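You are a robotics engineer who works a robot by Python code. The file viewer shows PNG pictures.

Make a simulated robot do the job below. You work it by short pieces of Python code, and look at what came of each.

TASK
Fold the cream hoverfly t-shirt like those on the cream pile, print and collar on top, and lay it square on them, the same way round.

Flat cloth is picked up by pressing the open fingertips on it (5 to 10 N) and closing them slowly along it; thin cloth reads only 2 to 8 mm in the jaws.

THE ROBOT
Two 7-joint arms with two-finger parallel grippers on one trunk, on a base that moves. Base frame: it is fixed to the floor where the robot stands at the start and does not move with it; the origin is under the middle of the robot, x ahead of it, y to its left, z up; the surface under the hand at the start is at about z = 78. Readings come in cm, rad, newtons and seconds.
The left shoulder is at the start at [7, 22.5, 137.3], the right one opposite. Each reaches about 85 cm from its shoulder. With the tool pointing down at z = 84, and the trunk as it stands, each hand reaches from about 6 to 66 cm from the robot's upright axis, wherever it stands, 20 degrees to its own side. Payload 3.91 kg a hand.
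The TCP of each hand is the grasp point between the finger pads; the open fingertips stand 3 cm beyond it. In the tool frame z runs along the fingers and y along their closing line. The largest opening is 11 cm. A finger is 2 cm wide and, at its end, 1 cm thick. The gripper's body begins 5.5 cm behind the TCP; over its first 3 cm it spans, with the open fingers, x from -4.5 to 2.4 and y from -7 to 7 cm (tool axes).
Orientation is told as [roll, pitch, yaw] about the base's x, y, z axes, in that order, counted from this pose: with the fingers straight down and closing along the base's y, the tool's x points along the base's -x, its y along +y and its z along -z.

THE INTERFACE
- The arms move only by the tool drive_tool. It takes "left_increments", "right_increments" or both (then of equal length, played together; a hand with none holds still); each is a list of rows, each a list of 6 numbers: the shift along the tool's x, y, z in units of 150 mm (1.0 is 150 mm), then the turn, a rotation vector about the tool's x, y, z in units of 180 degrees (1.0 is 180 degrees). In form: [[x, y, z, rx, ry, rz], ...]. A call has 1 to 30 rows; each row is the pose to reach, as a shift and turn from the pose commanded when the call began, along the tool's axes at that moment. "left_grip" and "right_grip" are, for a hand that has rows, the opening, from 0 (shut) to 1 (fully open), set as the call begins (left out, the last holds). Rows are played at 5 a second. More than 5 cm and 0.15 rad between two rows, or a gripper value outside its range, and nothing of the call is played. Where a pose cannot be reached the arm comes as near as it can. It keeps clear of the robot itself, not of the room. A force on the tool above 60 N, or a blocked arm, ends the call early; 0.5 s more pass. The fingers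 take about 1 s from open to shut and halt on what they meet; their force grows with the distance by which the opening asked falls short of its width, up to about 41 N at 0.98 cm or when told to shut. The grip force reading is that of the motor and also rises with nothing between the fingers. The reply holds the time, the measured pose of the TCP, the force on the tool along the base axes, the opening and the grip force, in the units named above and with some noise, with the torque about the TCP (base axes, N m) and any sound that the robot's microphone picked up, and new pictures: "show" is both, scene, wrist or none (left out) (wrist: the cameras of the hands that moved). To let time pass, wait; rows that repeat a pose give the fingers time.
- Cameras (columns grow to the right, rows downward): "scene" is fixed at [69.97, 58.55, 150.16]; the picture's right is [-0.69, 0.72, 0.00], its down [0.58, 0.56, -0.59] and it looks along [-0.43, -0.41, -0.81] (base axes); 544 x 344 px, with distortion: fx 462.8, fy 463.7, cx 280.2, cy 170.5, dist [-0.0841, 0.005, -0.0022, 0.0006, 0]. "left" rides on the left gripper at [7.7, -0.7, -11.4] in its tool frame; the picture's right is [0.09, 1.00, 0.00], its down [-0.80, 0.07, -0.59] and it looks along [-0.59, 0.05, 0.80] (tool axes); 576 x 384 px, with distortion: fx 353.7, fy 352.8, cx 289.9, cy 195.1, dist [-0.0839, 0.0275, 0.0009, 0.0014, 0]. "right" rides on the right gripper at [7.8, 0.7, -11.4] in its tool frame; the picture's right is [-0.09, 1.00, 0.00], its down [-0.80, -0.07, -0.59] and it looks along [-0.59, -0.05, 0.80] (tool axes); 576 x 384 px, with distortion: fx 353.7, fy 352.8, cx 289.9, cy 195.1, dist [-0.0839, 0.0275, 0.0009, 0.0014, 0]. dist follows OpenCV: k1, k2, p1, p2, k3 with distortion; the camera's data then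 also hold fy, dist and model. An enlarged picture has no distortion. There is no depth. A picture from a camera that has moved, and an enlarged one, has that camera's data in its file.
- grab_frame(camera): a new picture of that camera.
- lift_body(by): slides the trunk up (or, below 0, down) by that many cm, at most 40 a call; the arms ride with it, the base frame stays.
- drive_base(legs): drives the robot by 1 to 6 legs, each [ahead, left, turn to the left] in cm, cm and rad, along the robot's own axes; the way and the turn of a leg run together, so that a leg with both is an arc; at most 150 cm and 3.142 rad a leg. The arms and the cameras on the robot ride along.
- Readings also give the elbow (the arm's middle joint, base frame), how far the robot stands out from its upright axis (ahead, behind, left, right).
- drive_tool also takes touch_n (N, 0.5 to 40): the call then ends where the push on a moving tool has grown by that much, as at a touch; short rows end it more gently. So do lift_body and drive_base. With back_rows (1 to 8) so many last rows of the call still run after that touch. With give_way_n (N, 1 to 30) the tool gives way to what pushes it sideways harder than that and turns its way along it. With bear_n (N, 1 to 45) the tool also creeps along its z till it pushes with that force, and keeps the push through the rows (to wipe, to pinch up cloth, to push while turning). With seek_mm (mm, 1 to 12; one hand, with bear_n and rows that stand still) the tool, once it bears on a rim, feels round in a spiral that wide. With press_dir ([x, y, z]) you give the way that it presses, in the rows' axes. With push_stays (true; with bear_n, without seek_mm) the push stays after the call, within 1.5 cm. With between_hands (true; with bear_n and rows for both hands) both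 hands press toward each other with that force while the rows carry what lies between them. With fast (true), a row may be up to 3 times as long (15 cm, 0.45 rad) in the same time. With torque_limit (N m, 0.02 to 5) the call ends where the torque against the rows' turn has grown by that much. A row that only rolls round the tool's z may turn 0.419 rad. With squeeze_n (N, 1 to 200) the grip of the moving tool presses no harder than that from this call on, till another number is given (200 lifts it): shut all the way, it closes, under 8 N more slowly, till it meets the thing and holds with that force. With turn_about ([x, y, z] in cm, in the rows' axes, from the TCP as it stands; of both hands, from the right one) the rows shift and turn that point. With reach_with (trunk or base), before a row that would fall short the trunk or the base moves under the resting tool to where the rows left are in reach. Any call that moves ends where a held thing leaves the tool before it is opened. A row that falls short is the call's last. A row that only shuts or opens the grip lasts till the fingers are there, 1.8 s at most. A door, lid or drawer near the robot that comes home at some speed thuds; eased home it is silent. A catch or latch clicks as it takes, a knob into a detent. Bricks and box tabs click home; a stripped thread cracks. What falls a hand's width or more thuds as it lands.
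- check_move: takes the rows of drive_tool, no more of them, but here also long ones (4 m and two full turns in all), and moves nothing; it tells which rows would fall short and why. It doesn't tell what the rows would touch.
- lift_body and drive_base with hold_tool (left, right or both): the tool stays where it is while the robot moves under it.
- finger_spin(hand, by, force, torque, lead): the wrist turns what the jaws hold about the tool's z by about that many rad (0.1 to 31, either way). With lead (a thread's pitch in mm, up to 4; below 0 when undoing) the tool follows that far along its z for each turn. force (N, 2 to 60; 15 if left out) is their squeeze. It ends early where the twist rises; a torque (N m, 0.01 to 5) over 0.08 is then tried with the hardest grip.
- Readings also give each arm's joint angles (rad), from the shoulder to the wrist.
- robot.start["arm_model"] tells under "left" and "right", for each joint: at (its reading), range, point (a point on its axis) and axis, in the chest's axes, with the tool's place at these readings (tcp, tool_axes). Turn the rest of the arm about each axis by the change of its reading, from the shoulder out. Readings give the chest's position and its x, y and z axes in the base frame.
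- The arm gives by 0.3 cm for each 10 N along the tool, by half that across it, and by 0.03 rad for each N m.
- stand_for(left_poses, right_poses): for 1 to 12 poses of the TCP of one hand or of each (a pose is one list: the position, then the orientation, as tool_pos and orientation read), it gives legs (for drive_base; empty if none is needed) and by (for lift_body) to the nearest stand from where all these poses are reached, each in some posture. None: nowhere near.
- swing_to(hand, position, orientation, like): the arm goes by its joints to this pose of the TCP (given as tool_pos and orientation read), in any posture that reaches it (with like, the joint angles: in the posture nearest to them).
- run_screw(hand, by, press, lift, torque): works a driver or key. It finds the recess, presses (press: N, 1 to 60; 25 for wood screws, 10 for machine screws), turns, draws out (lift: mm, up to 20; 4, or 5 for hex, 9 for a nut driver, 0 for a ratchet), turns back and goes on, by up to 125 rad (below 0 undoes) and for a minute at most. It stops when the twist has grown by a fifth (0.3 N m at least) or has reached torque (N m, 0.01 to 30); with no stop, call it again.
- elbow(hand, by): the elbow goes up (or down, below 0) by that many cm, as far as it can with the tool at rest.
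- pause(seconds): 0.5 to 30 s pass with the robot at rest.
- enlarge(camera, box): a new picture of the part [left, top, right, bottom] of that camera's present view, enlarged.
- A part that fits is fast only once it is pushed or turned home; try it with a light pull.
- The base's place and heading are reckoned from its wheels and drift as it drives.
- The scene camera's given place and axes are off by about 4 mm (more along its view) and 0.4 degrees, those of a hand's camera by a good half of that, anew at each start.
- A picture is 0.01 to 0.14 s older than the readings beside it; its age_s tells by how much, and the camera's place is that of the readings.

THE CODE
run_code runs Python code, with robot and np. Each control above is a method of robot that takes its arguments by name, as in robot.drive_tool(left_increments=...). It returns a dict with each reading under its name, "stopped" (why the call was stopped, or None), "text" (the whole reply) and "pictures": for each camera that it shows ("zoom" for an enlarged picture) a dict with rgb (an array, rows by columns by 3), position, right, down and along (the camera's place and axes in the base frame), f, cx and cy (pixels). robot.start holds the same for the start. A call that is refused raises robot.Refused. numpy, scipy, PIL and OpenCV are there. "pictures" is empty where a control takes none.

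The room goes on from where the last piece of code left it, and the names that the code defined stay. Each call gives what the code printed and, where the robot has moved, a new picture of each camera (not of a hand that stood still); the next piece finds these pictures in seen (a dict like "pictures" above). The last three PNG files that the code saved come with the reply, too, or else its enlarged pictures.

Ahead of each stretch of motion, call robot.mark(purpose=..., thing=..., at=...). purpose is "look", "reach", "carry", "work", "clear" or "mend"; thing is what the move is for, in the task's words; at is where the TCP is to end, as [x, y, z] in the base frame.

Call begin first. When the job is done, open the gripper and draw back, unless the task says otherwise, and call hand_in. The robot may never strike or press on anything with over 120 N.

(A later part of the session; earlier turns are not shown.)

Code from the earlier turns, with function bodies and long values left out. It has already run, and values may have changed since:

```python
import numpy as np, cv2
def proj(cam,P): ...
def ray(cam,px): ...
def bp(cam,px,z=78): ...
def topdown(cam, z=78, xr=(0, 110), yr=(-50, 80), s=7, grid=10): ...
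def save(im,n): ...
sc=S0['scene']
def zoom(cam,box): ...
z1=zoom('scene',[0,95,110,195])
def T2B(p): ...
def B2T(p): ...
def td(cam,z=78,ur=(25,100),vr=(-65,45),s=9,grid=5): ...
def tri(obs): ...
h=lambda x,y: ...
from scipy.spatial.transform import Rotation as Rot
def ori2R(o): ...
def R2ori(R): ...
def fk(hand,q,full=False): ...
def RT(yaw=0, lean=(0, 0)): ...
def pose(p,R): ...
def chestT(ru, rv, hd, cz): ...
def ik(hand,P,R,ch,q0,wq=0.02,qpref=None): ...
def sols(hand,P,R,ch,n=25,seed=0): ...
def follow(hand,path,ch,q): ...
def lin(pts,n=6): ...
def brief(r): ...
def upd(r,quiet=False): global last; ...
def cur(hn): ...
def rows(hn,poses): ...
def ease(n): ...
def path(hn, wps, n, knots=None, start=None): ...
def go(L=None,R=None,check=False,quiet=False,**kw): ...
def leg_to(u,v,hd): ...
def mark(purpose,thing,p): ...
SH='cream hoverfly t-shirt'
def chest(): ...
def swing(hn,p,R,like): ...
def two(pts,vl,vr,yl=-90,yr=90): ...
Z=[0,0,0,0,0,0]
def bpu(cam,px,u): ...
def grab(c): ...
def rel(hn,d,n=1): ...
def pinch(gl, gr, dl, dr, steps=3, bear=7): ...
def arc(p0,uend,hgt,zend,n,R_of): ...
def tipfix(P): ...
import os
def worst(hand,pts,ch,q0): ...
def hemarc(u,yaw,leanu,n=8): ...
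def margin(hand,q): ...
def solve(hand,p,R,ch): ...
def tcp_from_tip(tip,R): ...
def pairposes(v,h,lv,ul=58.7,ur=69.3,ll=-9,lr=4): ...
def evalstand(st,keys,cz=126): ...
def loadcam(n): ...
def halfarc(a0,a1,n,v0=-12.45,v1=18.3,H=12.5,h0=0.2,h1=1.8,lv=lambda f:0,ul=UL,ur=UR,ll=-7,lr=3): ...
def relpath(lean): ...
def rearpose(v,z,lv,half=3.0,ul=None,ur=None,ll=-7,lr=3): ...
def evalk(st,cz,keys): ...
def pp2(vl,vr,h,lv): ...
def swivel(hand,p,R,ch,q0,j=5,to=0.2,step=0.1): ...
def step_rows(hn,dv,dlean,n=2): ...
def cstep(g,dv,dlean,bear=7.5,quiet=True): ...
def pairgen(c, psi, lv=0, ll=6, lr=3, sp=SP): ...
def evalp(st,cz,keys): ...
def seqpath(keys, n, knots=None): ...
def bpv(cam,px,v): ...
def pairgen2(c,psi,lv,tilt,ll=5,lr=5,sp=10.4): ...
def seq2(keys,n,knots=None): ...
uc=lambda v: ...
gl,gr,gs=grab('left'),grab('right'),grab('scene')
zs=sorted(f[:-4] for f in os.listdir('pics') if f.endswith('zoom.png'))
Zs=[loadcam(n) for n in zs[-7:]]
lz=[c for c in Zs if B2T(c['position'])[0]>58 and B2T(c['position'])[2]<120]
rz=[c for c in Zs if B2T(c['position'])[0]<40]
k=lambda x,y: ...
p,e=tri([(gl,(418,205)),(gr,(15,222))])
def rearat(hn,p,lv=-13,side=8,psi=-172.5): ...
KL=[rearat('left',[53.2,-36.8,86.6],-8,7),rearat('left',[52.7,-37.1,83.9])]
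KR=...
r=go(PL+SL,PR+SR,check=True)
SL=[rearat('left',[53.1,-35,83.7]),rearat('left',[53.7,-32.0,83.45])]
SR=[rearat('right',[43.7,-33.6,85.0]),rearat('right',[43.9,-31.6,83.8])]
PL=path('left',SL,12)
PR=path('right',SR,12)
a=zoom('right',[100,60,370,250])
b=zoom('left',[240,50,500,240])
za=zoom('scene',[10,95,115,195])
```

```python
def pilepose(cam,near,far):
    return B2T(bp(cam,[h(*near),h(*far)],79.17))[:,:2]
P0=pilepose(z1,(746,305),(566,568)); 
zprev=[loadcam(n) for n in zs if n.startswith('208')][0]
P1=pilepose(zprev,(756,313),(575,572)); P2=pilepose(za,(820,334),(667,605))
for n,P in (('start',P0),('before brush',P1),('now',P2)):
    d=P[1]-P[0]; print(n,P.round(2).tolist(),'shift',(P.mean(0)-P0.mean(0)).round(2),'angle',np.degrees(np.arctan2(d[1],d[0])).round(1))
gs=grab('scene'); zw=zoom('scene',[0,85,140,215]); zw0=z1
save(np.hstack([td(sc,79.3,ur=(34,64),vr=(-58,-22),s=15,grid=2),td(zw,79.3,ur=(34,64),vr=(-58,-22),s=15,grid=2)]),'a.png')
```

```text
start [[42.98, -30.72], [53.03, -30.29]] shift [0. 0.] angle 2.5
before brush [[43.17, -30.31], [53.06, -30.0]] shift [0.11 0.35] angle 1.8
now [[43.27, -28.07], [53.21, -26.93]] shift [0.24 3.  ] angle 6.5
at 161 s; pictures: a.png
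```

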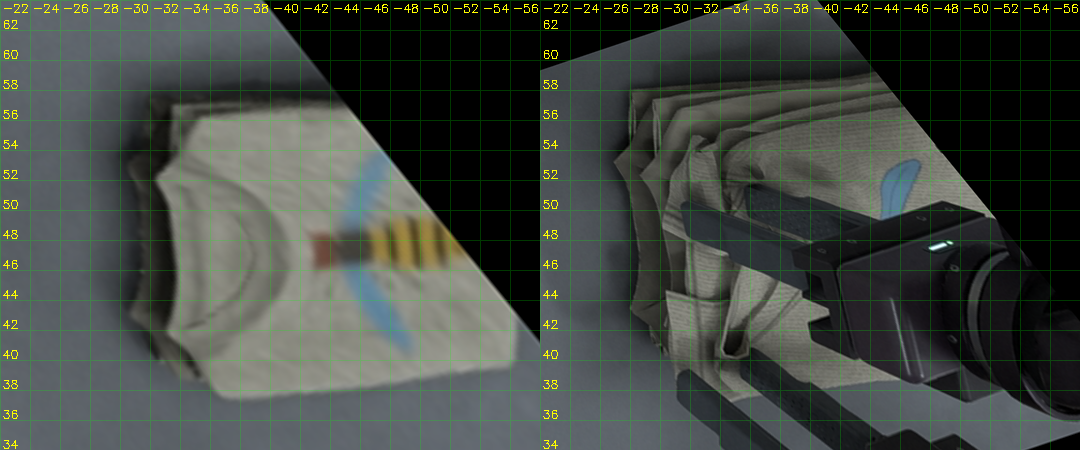

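```python
pR,RR=cur('right'); pL,RL=cur('left')
tgt=pairgen2([50.2,-40.6,87.3],-172.5,0,0)
PL=path('left',[(pL+np.array([0,0,3.6]),RL),(tgt[0][0]+np.array([0,4,1.2]),tgt[0][1]),tgt[0]],14)
PR=path('right',[(pR+np.array([0,0,3.6]),RR),(tgt[1][0]+np.array([0,4,1.2]),tgt[1][1]),tgt[1]],14)
r=go(PL,PR,check=True)
if 'every row is in reach' in r['text']:
    mark('mend','cream pile',[50.2,-40.6,86.3]); go(PL,PR)
    za=zoom('scene',[10,95,125,205]); save(cv2.resize(za['rgb'],None,fx=2,fy=2,interpolation=cv2.INTER_CUBIC),'c.png')
    gl,gr=grab('left'),grab('right')
    save(np.hstack([td(gl,84,ur=(37,63),vr=(-54,-24),s=18,grid=2),td(gr,84,ur=(37,63),vr=(-54,-24),s=18,grid=2)]),'b.png')
```

```text
every row is in reach
t=164.6 stopped=None
 left: T[55.62, -39.77, 90.1] ori[-0.01, -0.09, -2.57] F[0.4, -1.0, 0.2] gap 3.85 gf 0.0 q[1.48, 0.38, -2.06, 1.24, -1.04, 0.17, 0.11] el[52.0, -15.0, 131.0]
 right: T[44.8, -41.25, 90.2] ori[0.0, -0.09, 0.58] F[1.0, 0.5, 0.1] gap 3.81 gf 0.0 q[1.37, 0.02, -1.93, 1.32, -1.09, -0.15, 2.09] el[21.0, -58.0, 128.0]
 base T[5.6, -19.0] hd -36.9 chest z 134.42
at 165 s; pictures: scene, right, left, c.png, b.png
```

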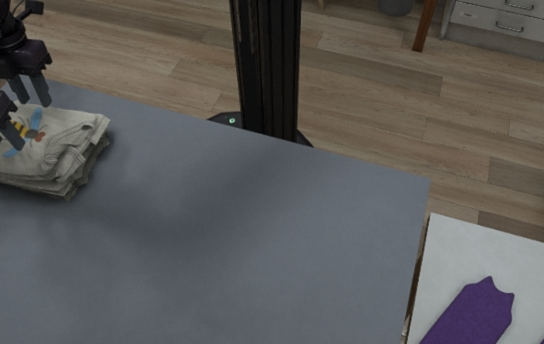

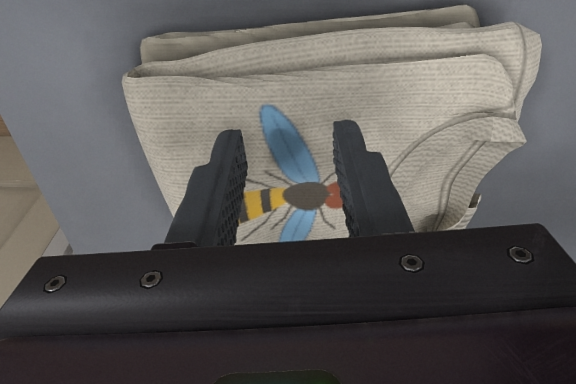

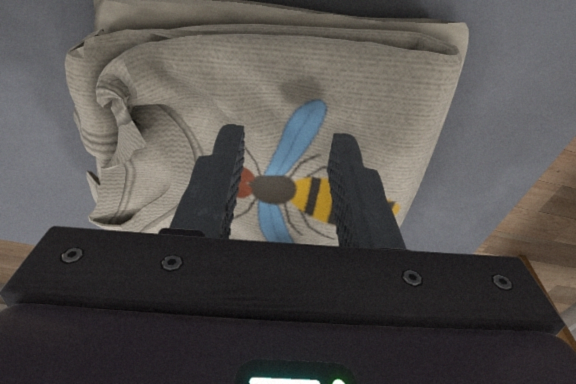

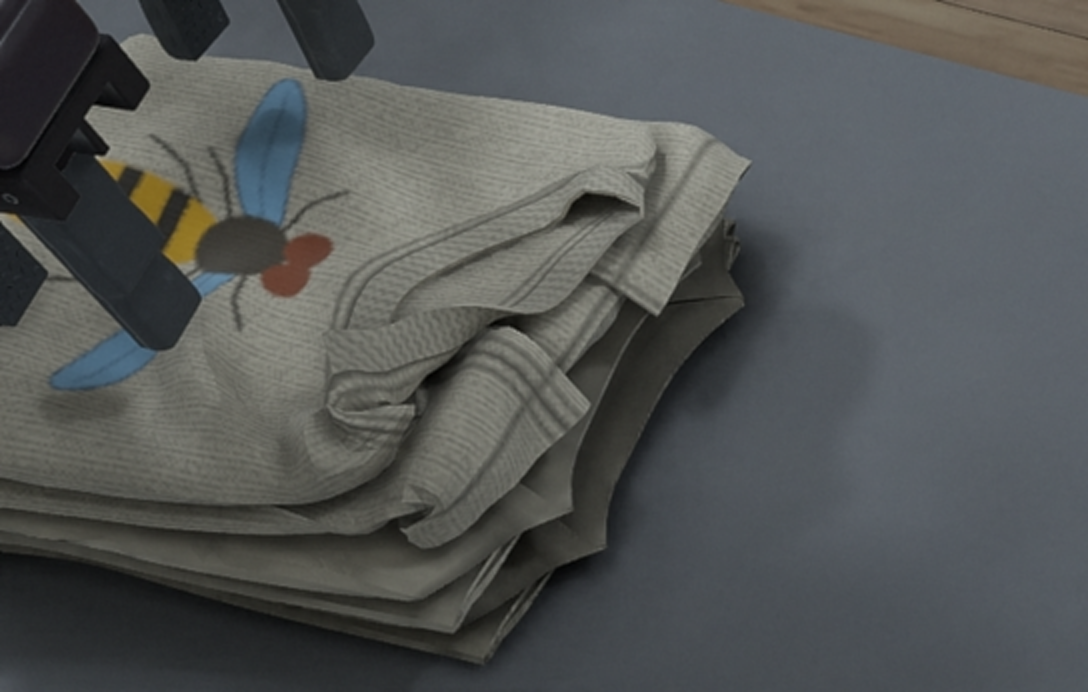

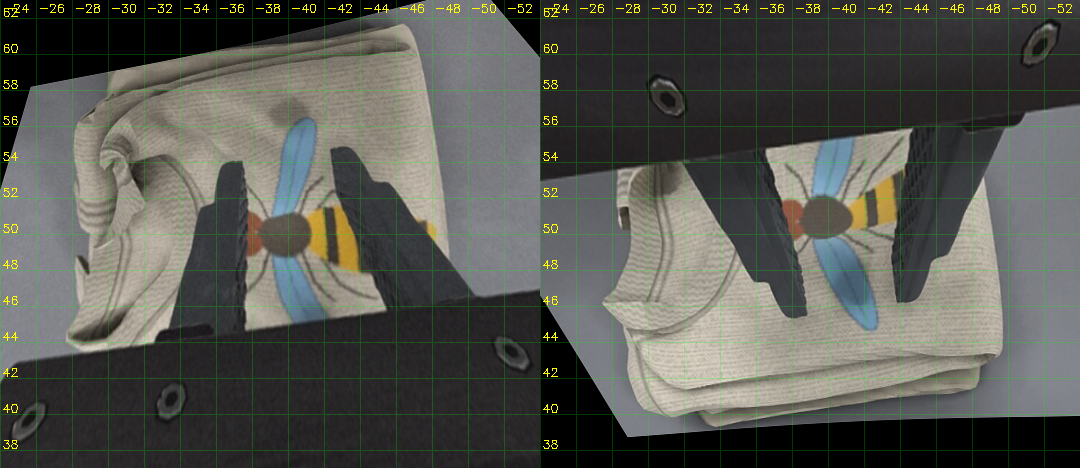

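```python
t1=pairgen2([50.9,-40.4,83.7],-172.0,0,0)
mark('mend','cream pile',[49.7,-43.4,86.2])
go(path('left',[t1[0]],5),path('right',[t1[1]],5),quiet=True)
r=upd(robot.drive_tool(left_increments=[Z]*4,right_increments=[Z]*4,bear_n=5))
def slide(du,dv,dpsi,n,bear=5):
    c=(cur('left')[0]+cur('right')[0])/2; out={}
    for hn in ('left','right'):
        p,R=cur(hn); P=[]
        for s in ease(n):
            M=Rot.from_euler('z',np.radians(dpsi*s)).as_matrix()
            P.append((c+M@(p-c)+np.array([du,dv,0])*s,M@R))
        out[hn]=P
    return go(out['left'],out['right'],bear_n=bear)
if r['stopped'] is None and min(r['left_contact_force'][2],r['right_contact_force'][2])>2.5:
    slide(-1.15,-3.1,-4,10)
za2=zoom('scene',[10,95,115,195]); save(cv2.resize(za2['rgb'],None,fx=2,fy=2,interpolation=cv2.INTER_CUBIC),'c.png')
```

```text
t=167.0 stopped=None
 left: T[56.27, -39.69, 86.53] ori[0.0, -0.09, -2.57] F[-0.4, -0.8, 2.8] gap 3.85 gf 0.4 q[1.4, 0.34, -2.08, 1.13, -0.98, 0.17, 0.07] el[52.0, -16.0, 129.0]
 right: T[45.54, -41.16, 86.54] ori[0.0, -0.08, 0.58] F[0.1, 0.5, 3.4] gap 3.81 gf 0.1 q[1.3, -0.04, -1.96, 1.17, -1.04, -0.14, 2.02] el[22.0, -56.0, 126.0]
 base T[5.6, -19.0] hd -36.9 chest z 134.43
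t=169.5 stopped=None
 left: T[55.3, -43.0, 86.36] ori[0.0, -0.09, -2.63] F[1.2, 1.2, 3.7] gap 3.85 gf 0.0 q[1.39, 0.22, -2.09, 1.0, -0.99, 0.21, 0.02] el[50.0, -19.0, 128.0]
 right: T[44.39, -43.8, 86.23] ori[-0.0, -0.08, 0.5] F[-1.3, 1.3, 4.4] gap 3.81 gf 0.1 q[1.3, 0.04, -1.95, 1.22, -1.03, -0.17, 2.05] el[21.0, -58.0, 126.0]
 base T[5.6, -19.0] hd -36.9 chest z 134.43
at 170 s; pictures: scene, right, left, c.png
```

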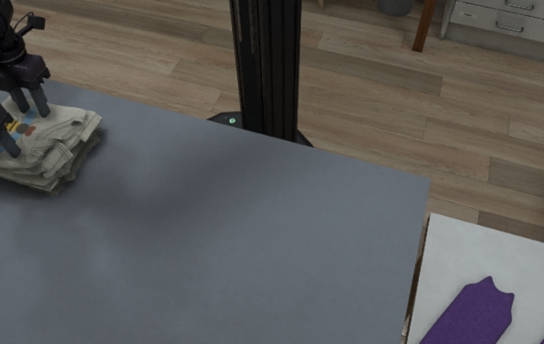

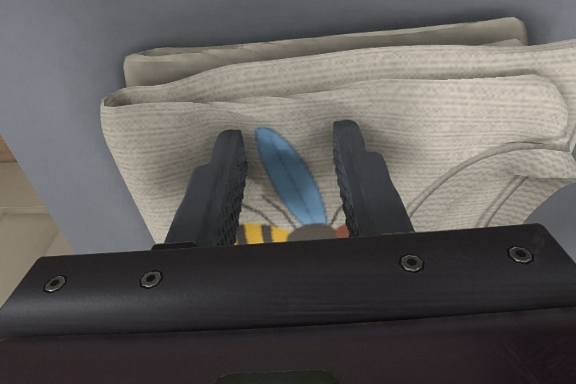

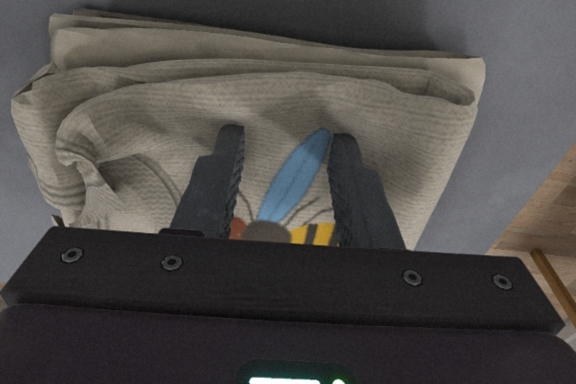

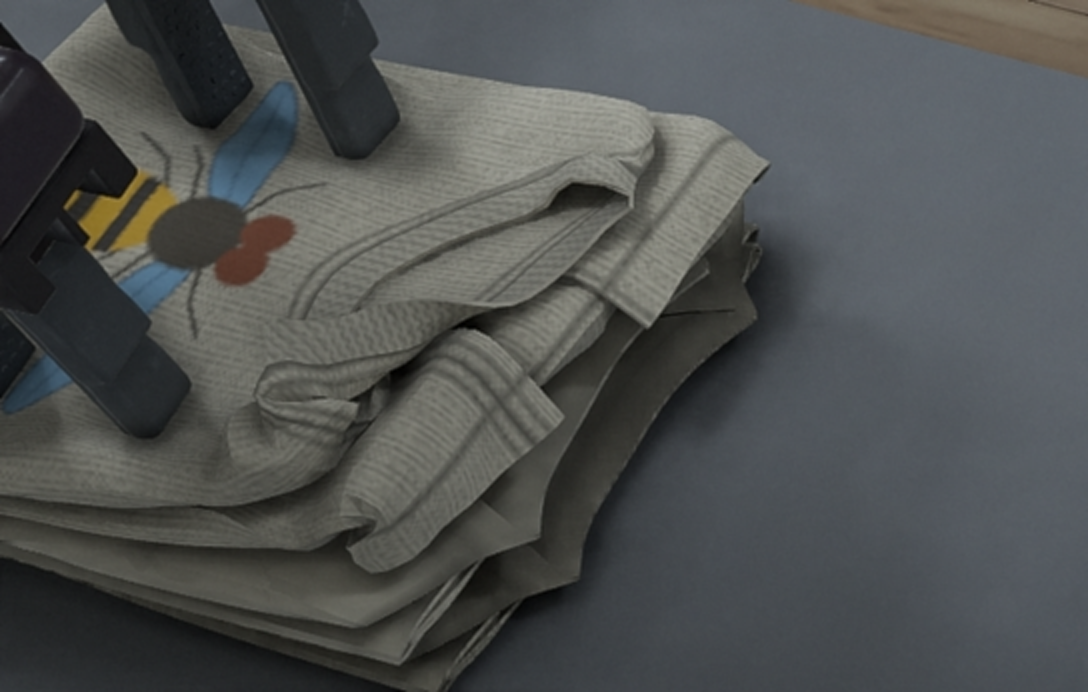

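```python
P3=pilepose(za2,(757,317),(579,580)); d=P3[1]-P3[0]; print('shift',(P3.mean(0)-P0.mean(0)).round(2),np.degrees(np.arctan2(d[1],d[0])).round(1))
zl=zoom('left',[20,90,220,240]); save(cv2.resize(zl['rgb'],None,fx=1.8,fy=1.8,interpolation=cv2.INTER_CUBIC),'a.png')
zq=zoom('scene',[25,128,85,178]); save(cv2.resize(zq['rgb'],None,fx=2,fy=2,interpolation=cv2.INTER_CUBIC),'b.png')
gl=grab('left')
p,e=tri([(gl,(268,233)),(za2,h(198,233))]); print('thorax',B2T(p).round(1),e)
save(np.hstack([td(gl,84.8,ur=(42,60),vr=(-42,-27),s=32,grid=1),td(za2,84.8,ur=(42,60),vr=(-42,-27),s=32,grid=1)]),'c.png')
```

```text
shift [0.27 0.54] 2.6
thorax [ 49.1 -42.9  84. ] [0.4, 0.4]
at 173 s; pictures: a.png, b.png, c.png
```

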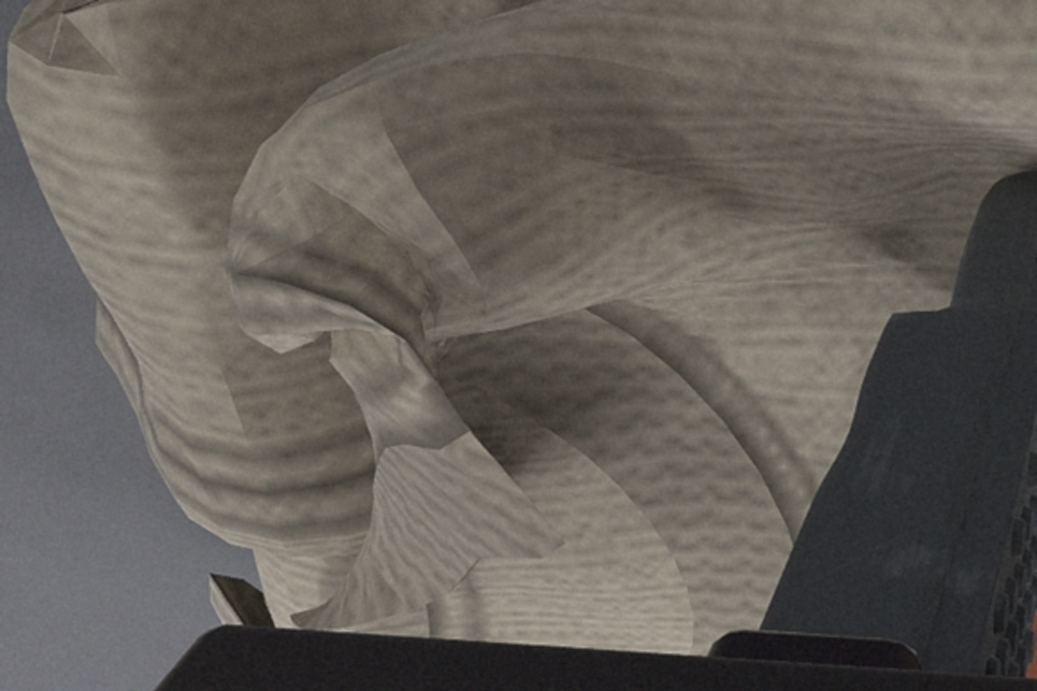

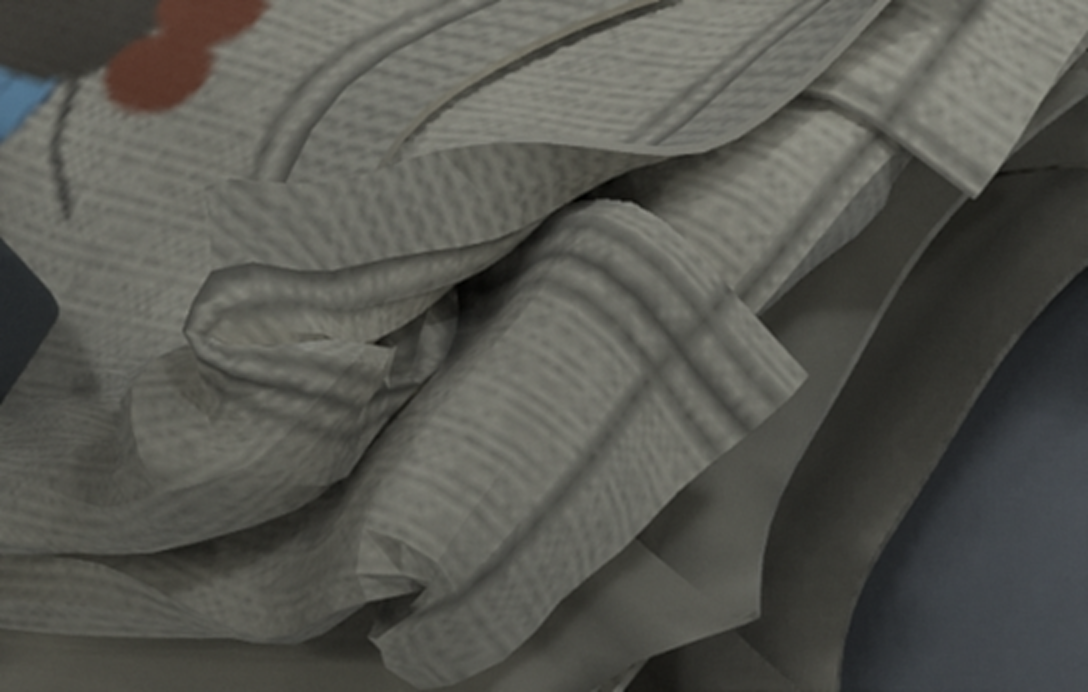

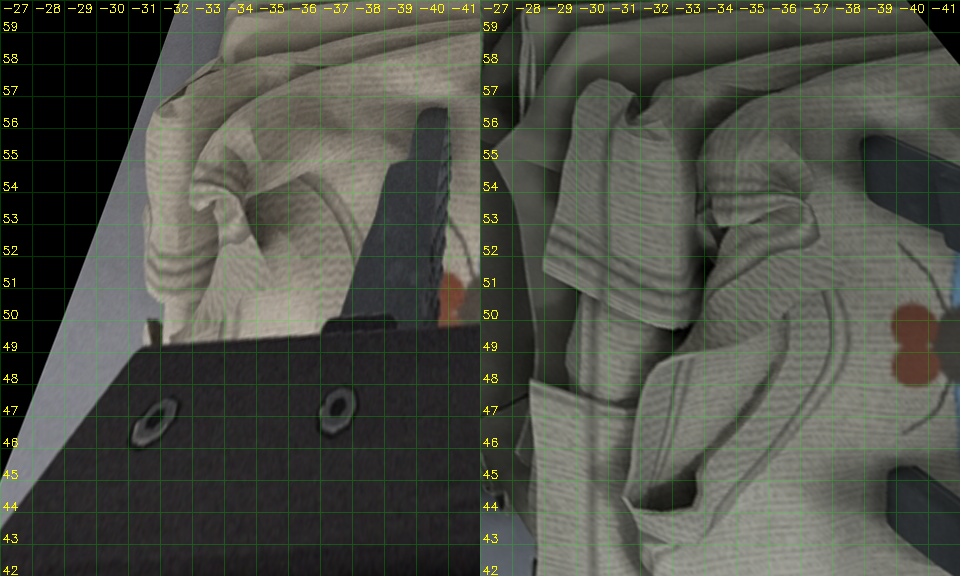

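```python
k8=lambda x,y:(x/1.8,y/1.8)
for n,a,b in [('tip',(563,545),(208,188)),('neck',(425,345),(188,328)),('rib base',(380,452),(330,270)),('crease',(278,350),(390,348))]:
    p,e=tri([(zl,k8(*a)),(zq,h(*b))]); print(n,B2T(p).round(1),e)
```

```text
tip [ 52.7 -36.5  86.7] [0.28, 0.28]
neck [ 54.7 -35.6  86.5] [0.31, 0.31]
rib base [ 53.1 -34.7  86.1] [0.29, 0.29]
crease [ 53.7 -33.7  85.6] [0.31, 0.31]
at 173 s; pictures: none, as the robot has not moved
```

```python
def frontat(p,lv=10,side=7,psi=-176):
    R=RT(psi,(side,lv)); y=B2T(R[:,1]); y=y if y[1]>0 else -y
    return tcp_from_tip(np.array(p,float)-y*(3.85/2+0.35),R),R
KL=[frontat([54.8,-40.6,85.5],4,6),frontat([53.4,-38.6,85.4],9),frontat([53.5,-35,85.3]),frontat([54.3,-32.2,85.0]),frontat([54.7,-30.6,84.7])]
PL=path('left',KL,18)
r=go(PL,None,check=True)
if 'every row is in reach' in r['text']:
    mark('mend','collar of the '+SH,PL[-1][0]); go(PL,None)
    zl=zoom('left',[130,50,400,240]); save(cv2.resize(zl['rgb'],None,fx=1.6,fy=1.6,interpolation=cv2.INTER_CUBIC),'a.png')
    za3=zoom('scene',[10,95,115,195]); save(cv2.resize(za3['rgb'],None,fx=2,fy=2,interpolation=cv2.INTER_CUBIC),'c.png')
```

```text
every row is in reach
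t=179.8 stopped=None
 left: T[55.06, -32.42, 87.87] ori[0.17, -0.13, -2.64] F[0.1, -1.5, 0.4] gap 3.85 gf 0.1 q[1.42, 0.73, -2.05, 1.53, -0.83, 0.05, -0.06] el[54.0, -4.0, 130.0]
 right: T[44.39, -43.82, 86.22] ori[-0.0, -0.08, 0.5] F[-1.7, 1.3, 4.7] gap 3.81 gf 0.1 q[1.3, 0.04, -1.95, 1.22, -1.03, -0.17, 2.05] el[21.0, -58.0, 126.0]
 base T[5.6, -19.0] hd -36.9 chest z 134.42
at 180 s; pictures: scene, left, a.png, c.png
```

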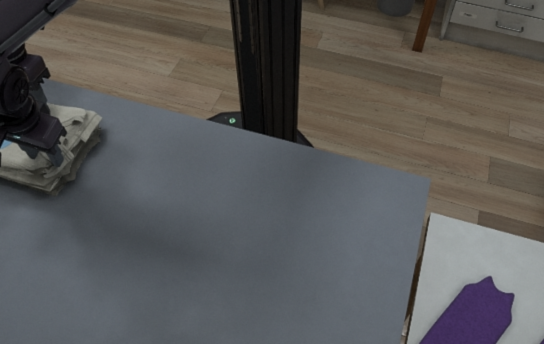

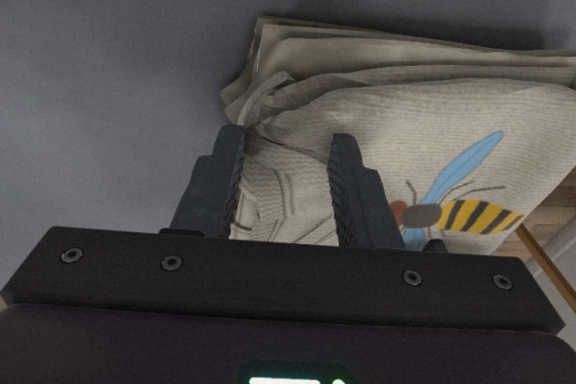

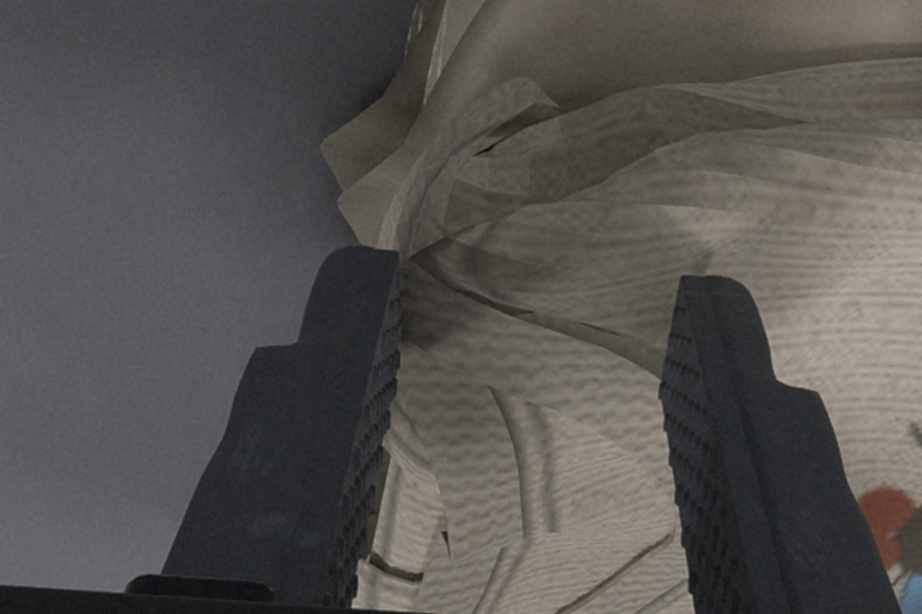

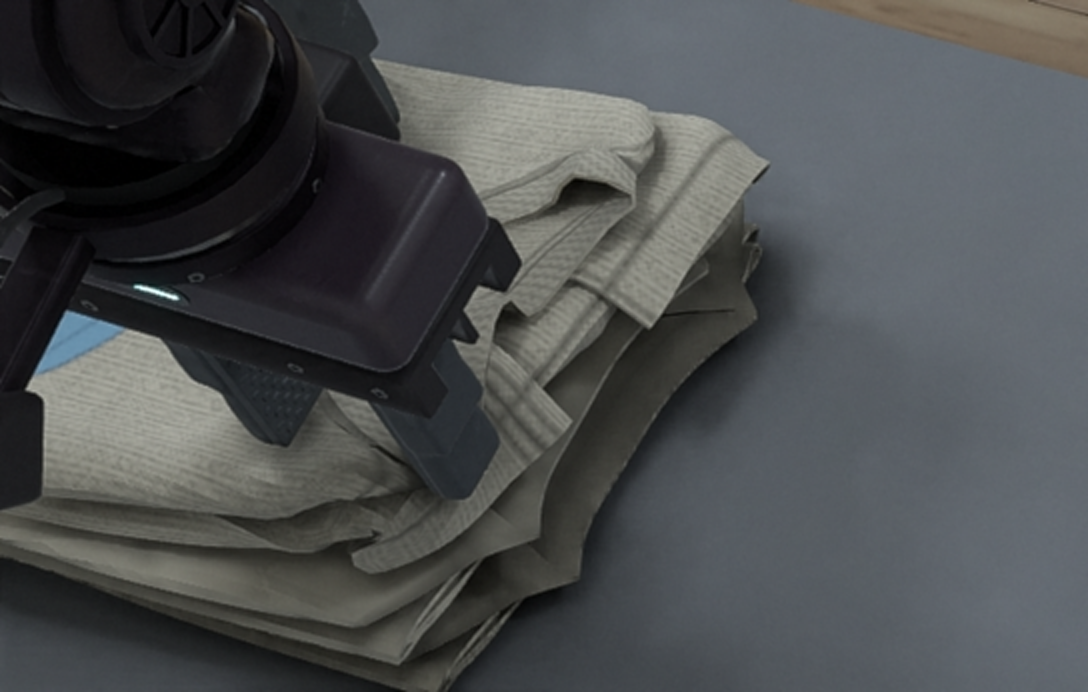

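```python
pR,RR=cur('right'); pL,RL=cur('left')
PL=path('left',[(pL+np.array([0,0.2,3.5]),RL)],4); PR=path('right',[(pR+np.array([0,0,3.5]),RR)],4)
PL2=path('left',[(pL+np.array([0,0.2,3.5]),RL),(pL+np.array([0.5,0.5,9]),RL),([56.5,-30,106],RT(-178,(3,0)))],16)
PR2=path('right',[(pR+np.array([0,0,3.5]),RR),(pR+np.array([-1.5,0,9]),RR),([35,-45,105],RT(2,(-2,0)))],16)
r=go(PL2,PR2,check=True)
if 'every row is in reach' in r['text']:
    mark('clear',SH,[56.5,-30,106])
    go(PL2[:5],PR2[:5],quiet=True); go(PL2[5:],PR2[5:],left_grip=1,right_grip=1)
    za4=zoom('scene',[0,85,120,200]); save(cv2.resize(za4['rgb'],None,fx=2,fy=2,interpolation=cv2.INTER_CUBIC),'c.png')
    gl,gr=grab('left'),grab('right')
    save(np.hstack([td(gl,83.8,ur=(36,64),vr=(-57,-26),s=17,grid=2),td(gr,83.8,ur=(36,64),vr=(-57,-26),s=17,grid=2)]),'b.png')
```

```text
every row is in reach
t=184.0 stopped=None
 left: T[56.67, -30.02, 105.98] ori[-0.0, -0.06, -2.67] F[1.5, -0.4, -0.5] gap 10.96 gf 0.2 q[1.87, 0.79, -2.04, 1.77, -1.28, 0.21, 0.06] el[54.0, -2.0, 140.0]
 right: T[34.98, -44.96, 104.96] ori[-0.0, -0.04, 0.47] F[-0.7, -1.3, 0.3] gap 10.99 gf 0.0 q[1.82, 0.32, -1.93, 1.95, -1.21, 0.08, 2.5] el[15.0, -65.0, 141.0]
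 base T[5.6, -19.0] hd -36.9 chest z 134.39
at 184 s; pictures: scene, right, left, c.png, b.png
```

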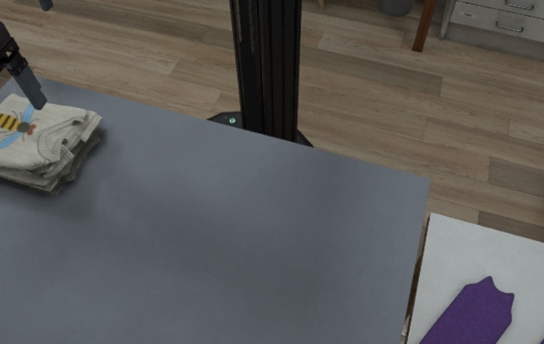

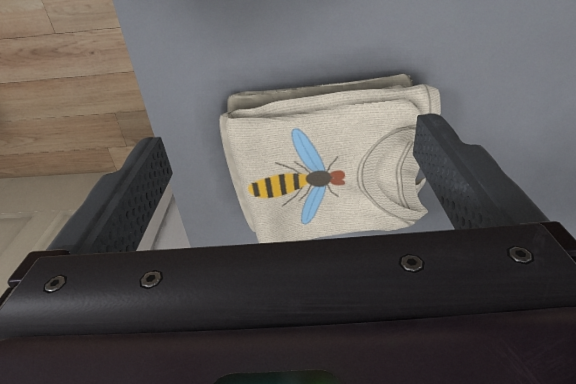

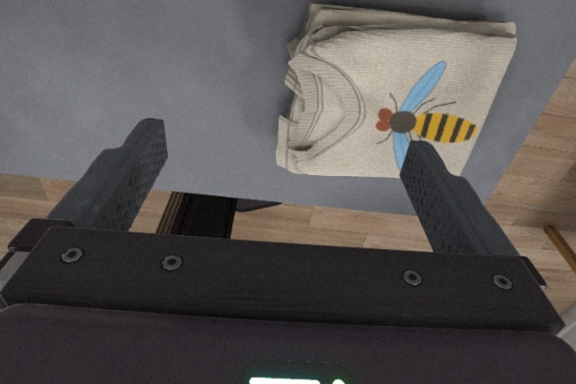

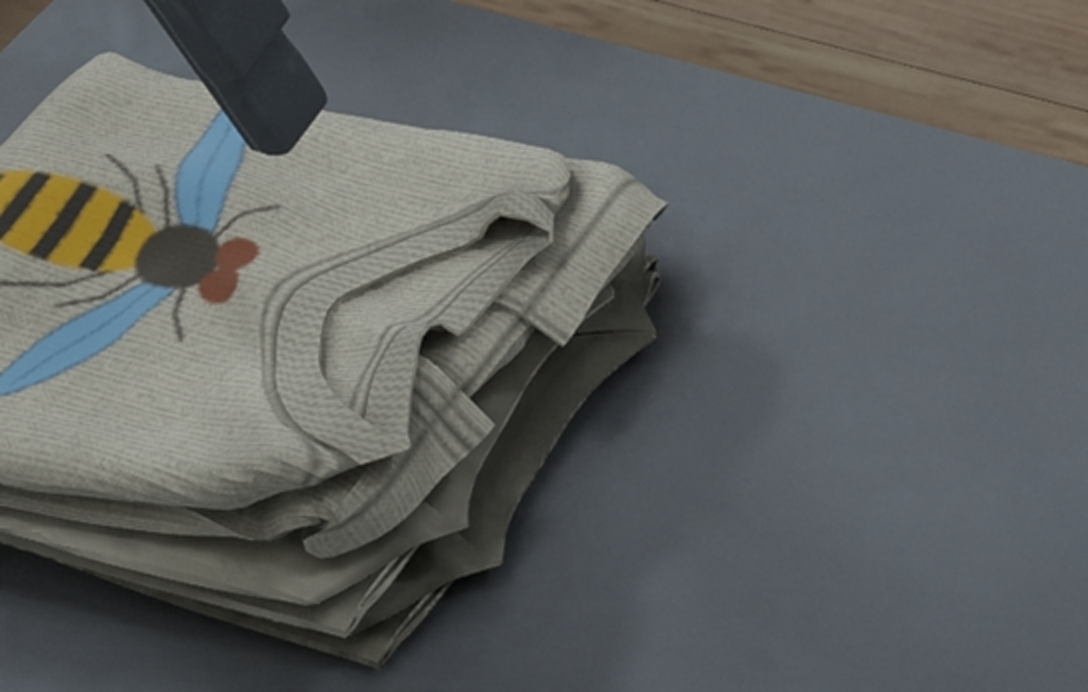

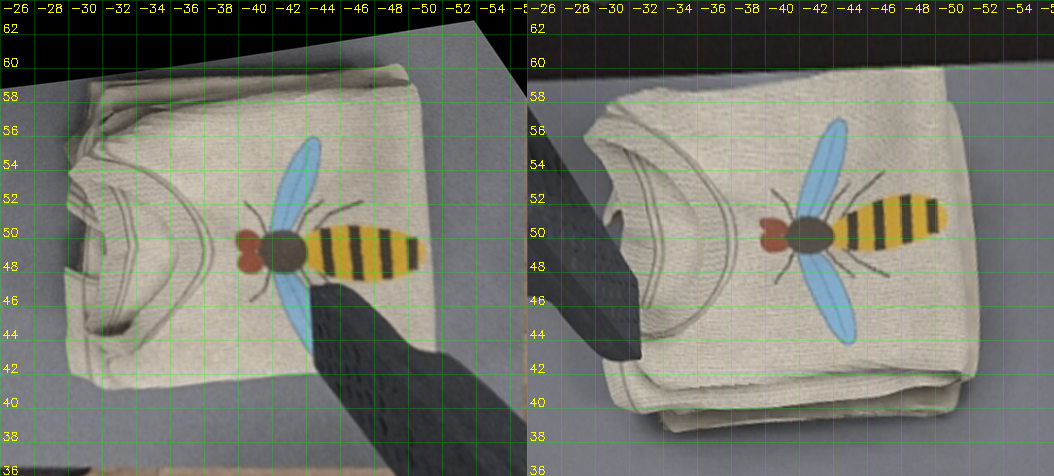

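```python
P4=pilepose(za4,(655,335),(503,565)); d=P4[1]-P4[0]; print('pile shift',(P4.mean(0)-P0.mean(0)).round(2),'angle',np.degrees(np.arctan2(d[1],d[0])).round(1),'(start 2.5)')
gl,gr=grab('left'),grab('right')
for n,a,b in [('head',(385,120),(339,178)),('thorax',(403,121),(319,179)),('tail',(476,130),(248,191)),('far collar tip',(288,62),(427,210))]:
    p,e=tri([(gl,a),(gr,b)]); print(n,B2T(p).round(1),e)
print('fold corners',B2T(bp(gl,[(516,42)],83.5)).round(1),B2T(bp(gr,[(221,115)],83.5)).round(1))
print('hem corners',B2T(bp(gl,[(298,42)],83.2)).round(1),B2T(bp(gr,[(438,90)],83.2)).round(1))
```

```text
pile shift [0.28 0.52] angle 3.3 (start 2.5)
head [ 49.6 -40.5  84.7] [0.02, 0.02]
thorax [ 49.7 -42.5  84.5] [0.11, 0.11]
tail [ 50.1 -50.2  85.3] [0.27, 0.27]
far collar tip [ 54.3 -30.1  85.2] [0.06, 0.06]
fold corners [[ 58.6 -50.7  83.5]] [[ 42.  -52.3  83.5]]
hem corners [[ 55.6 -30.8  83.2]] [[ 40.6 -30.9  83.2]]
at 184 s; pictures: none, as the robot has not moved
```

Request:
hand_in()

```text
Handed in.
```

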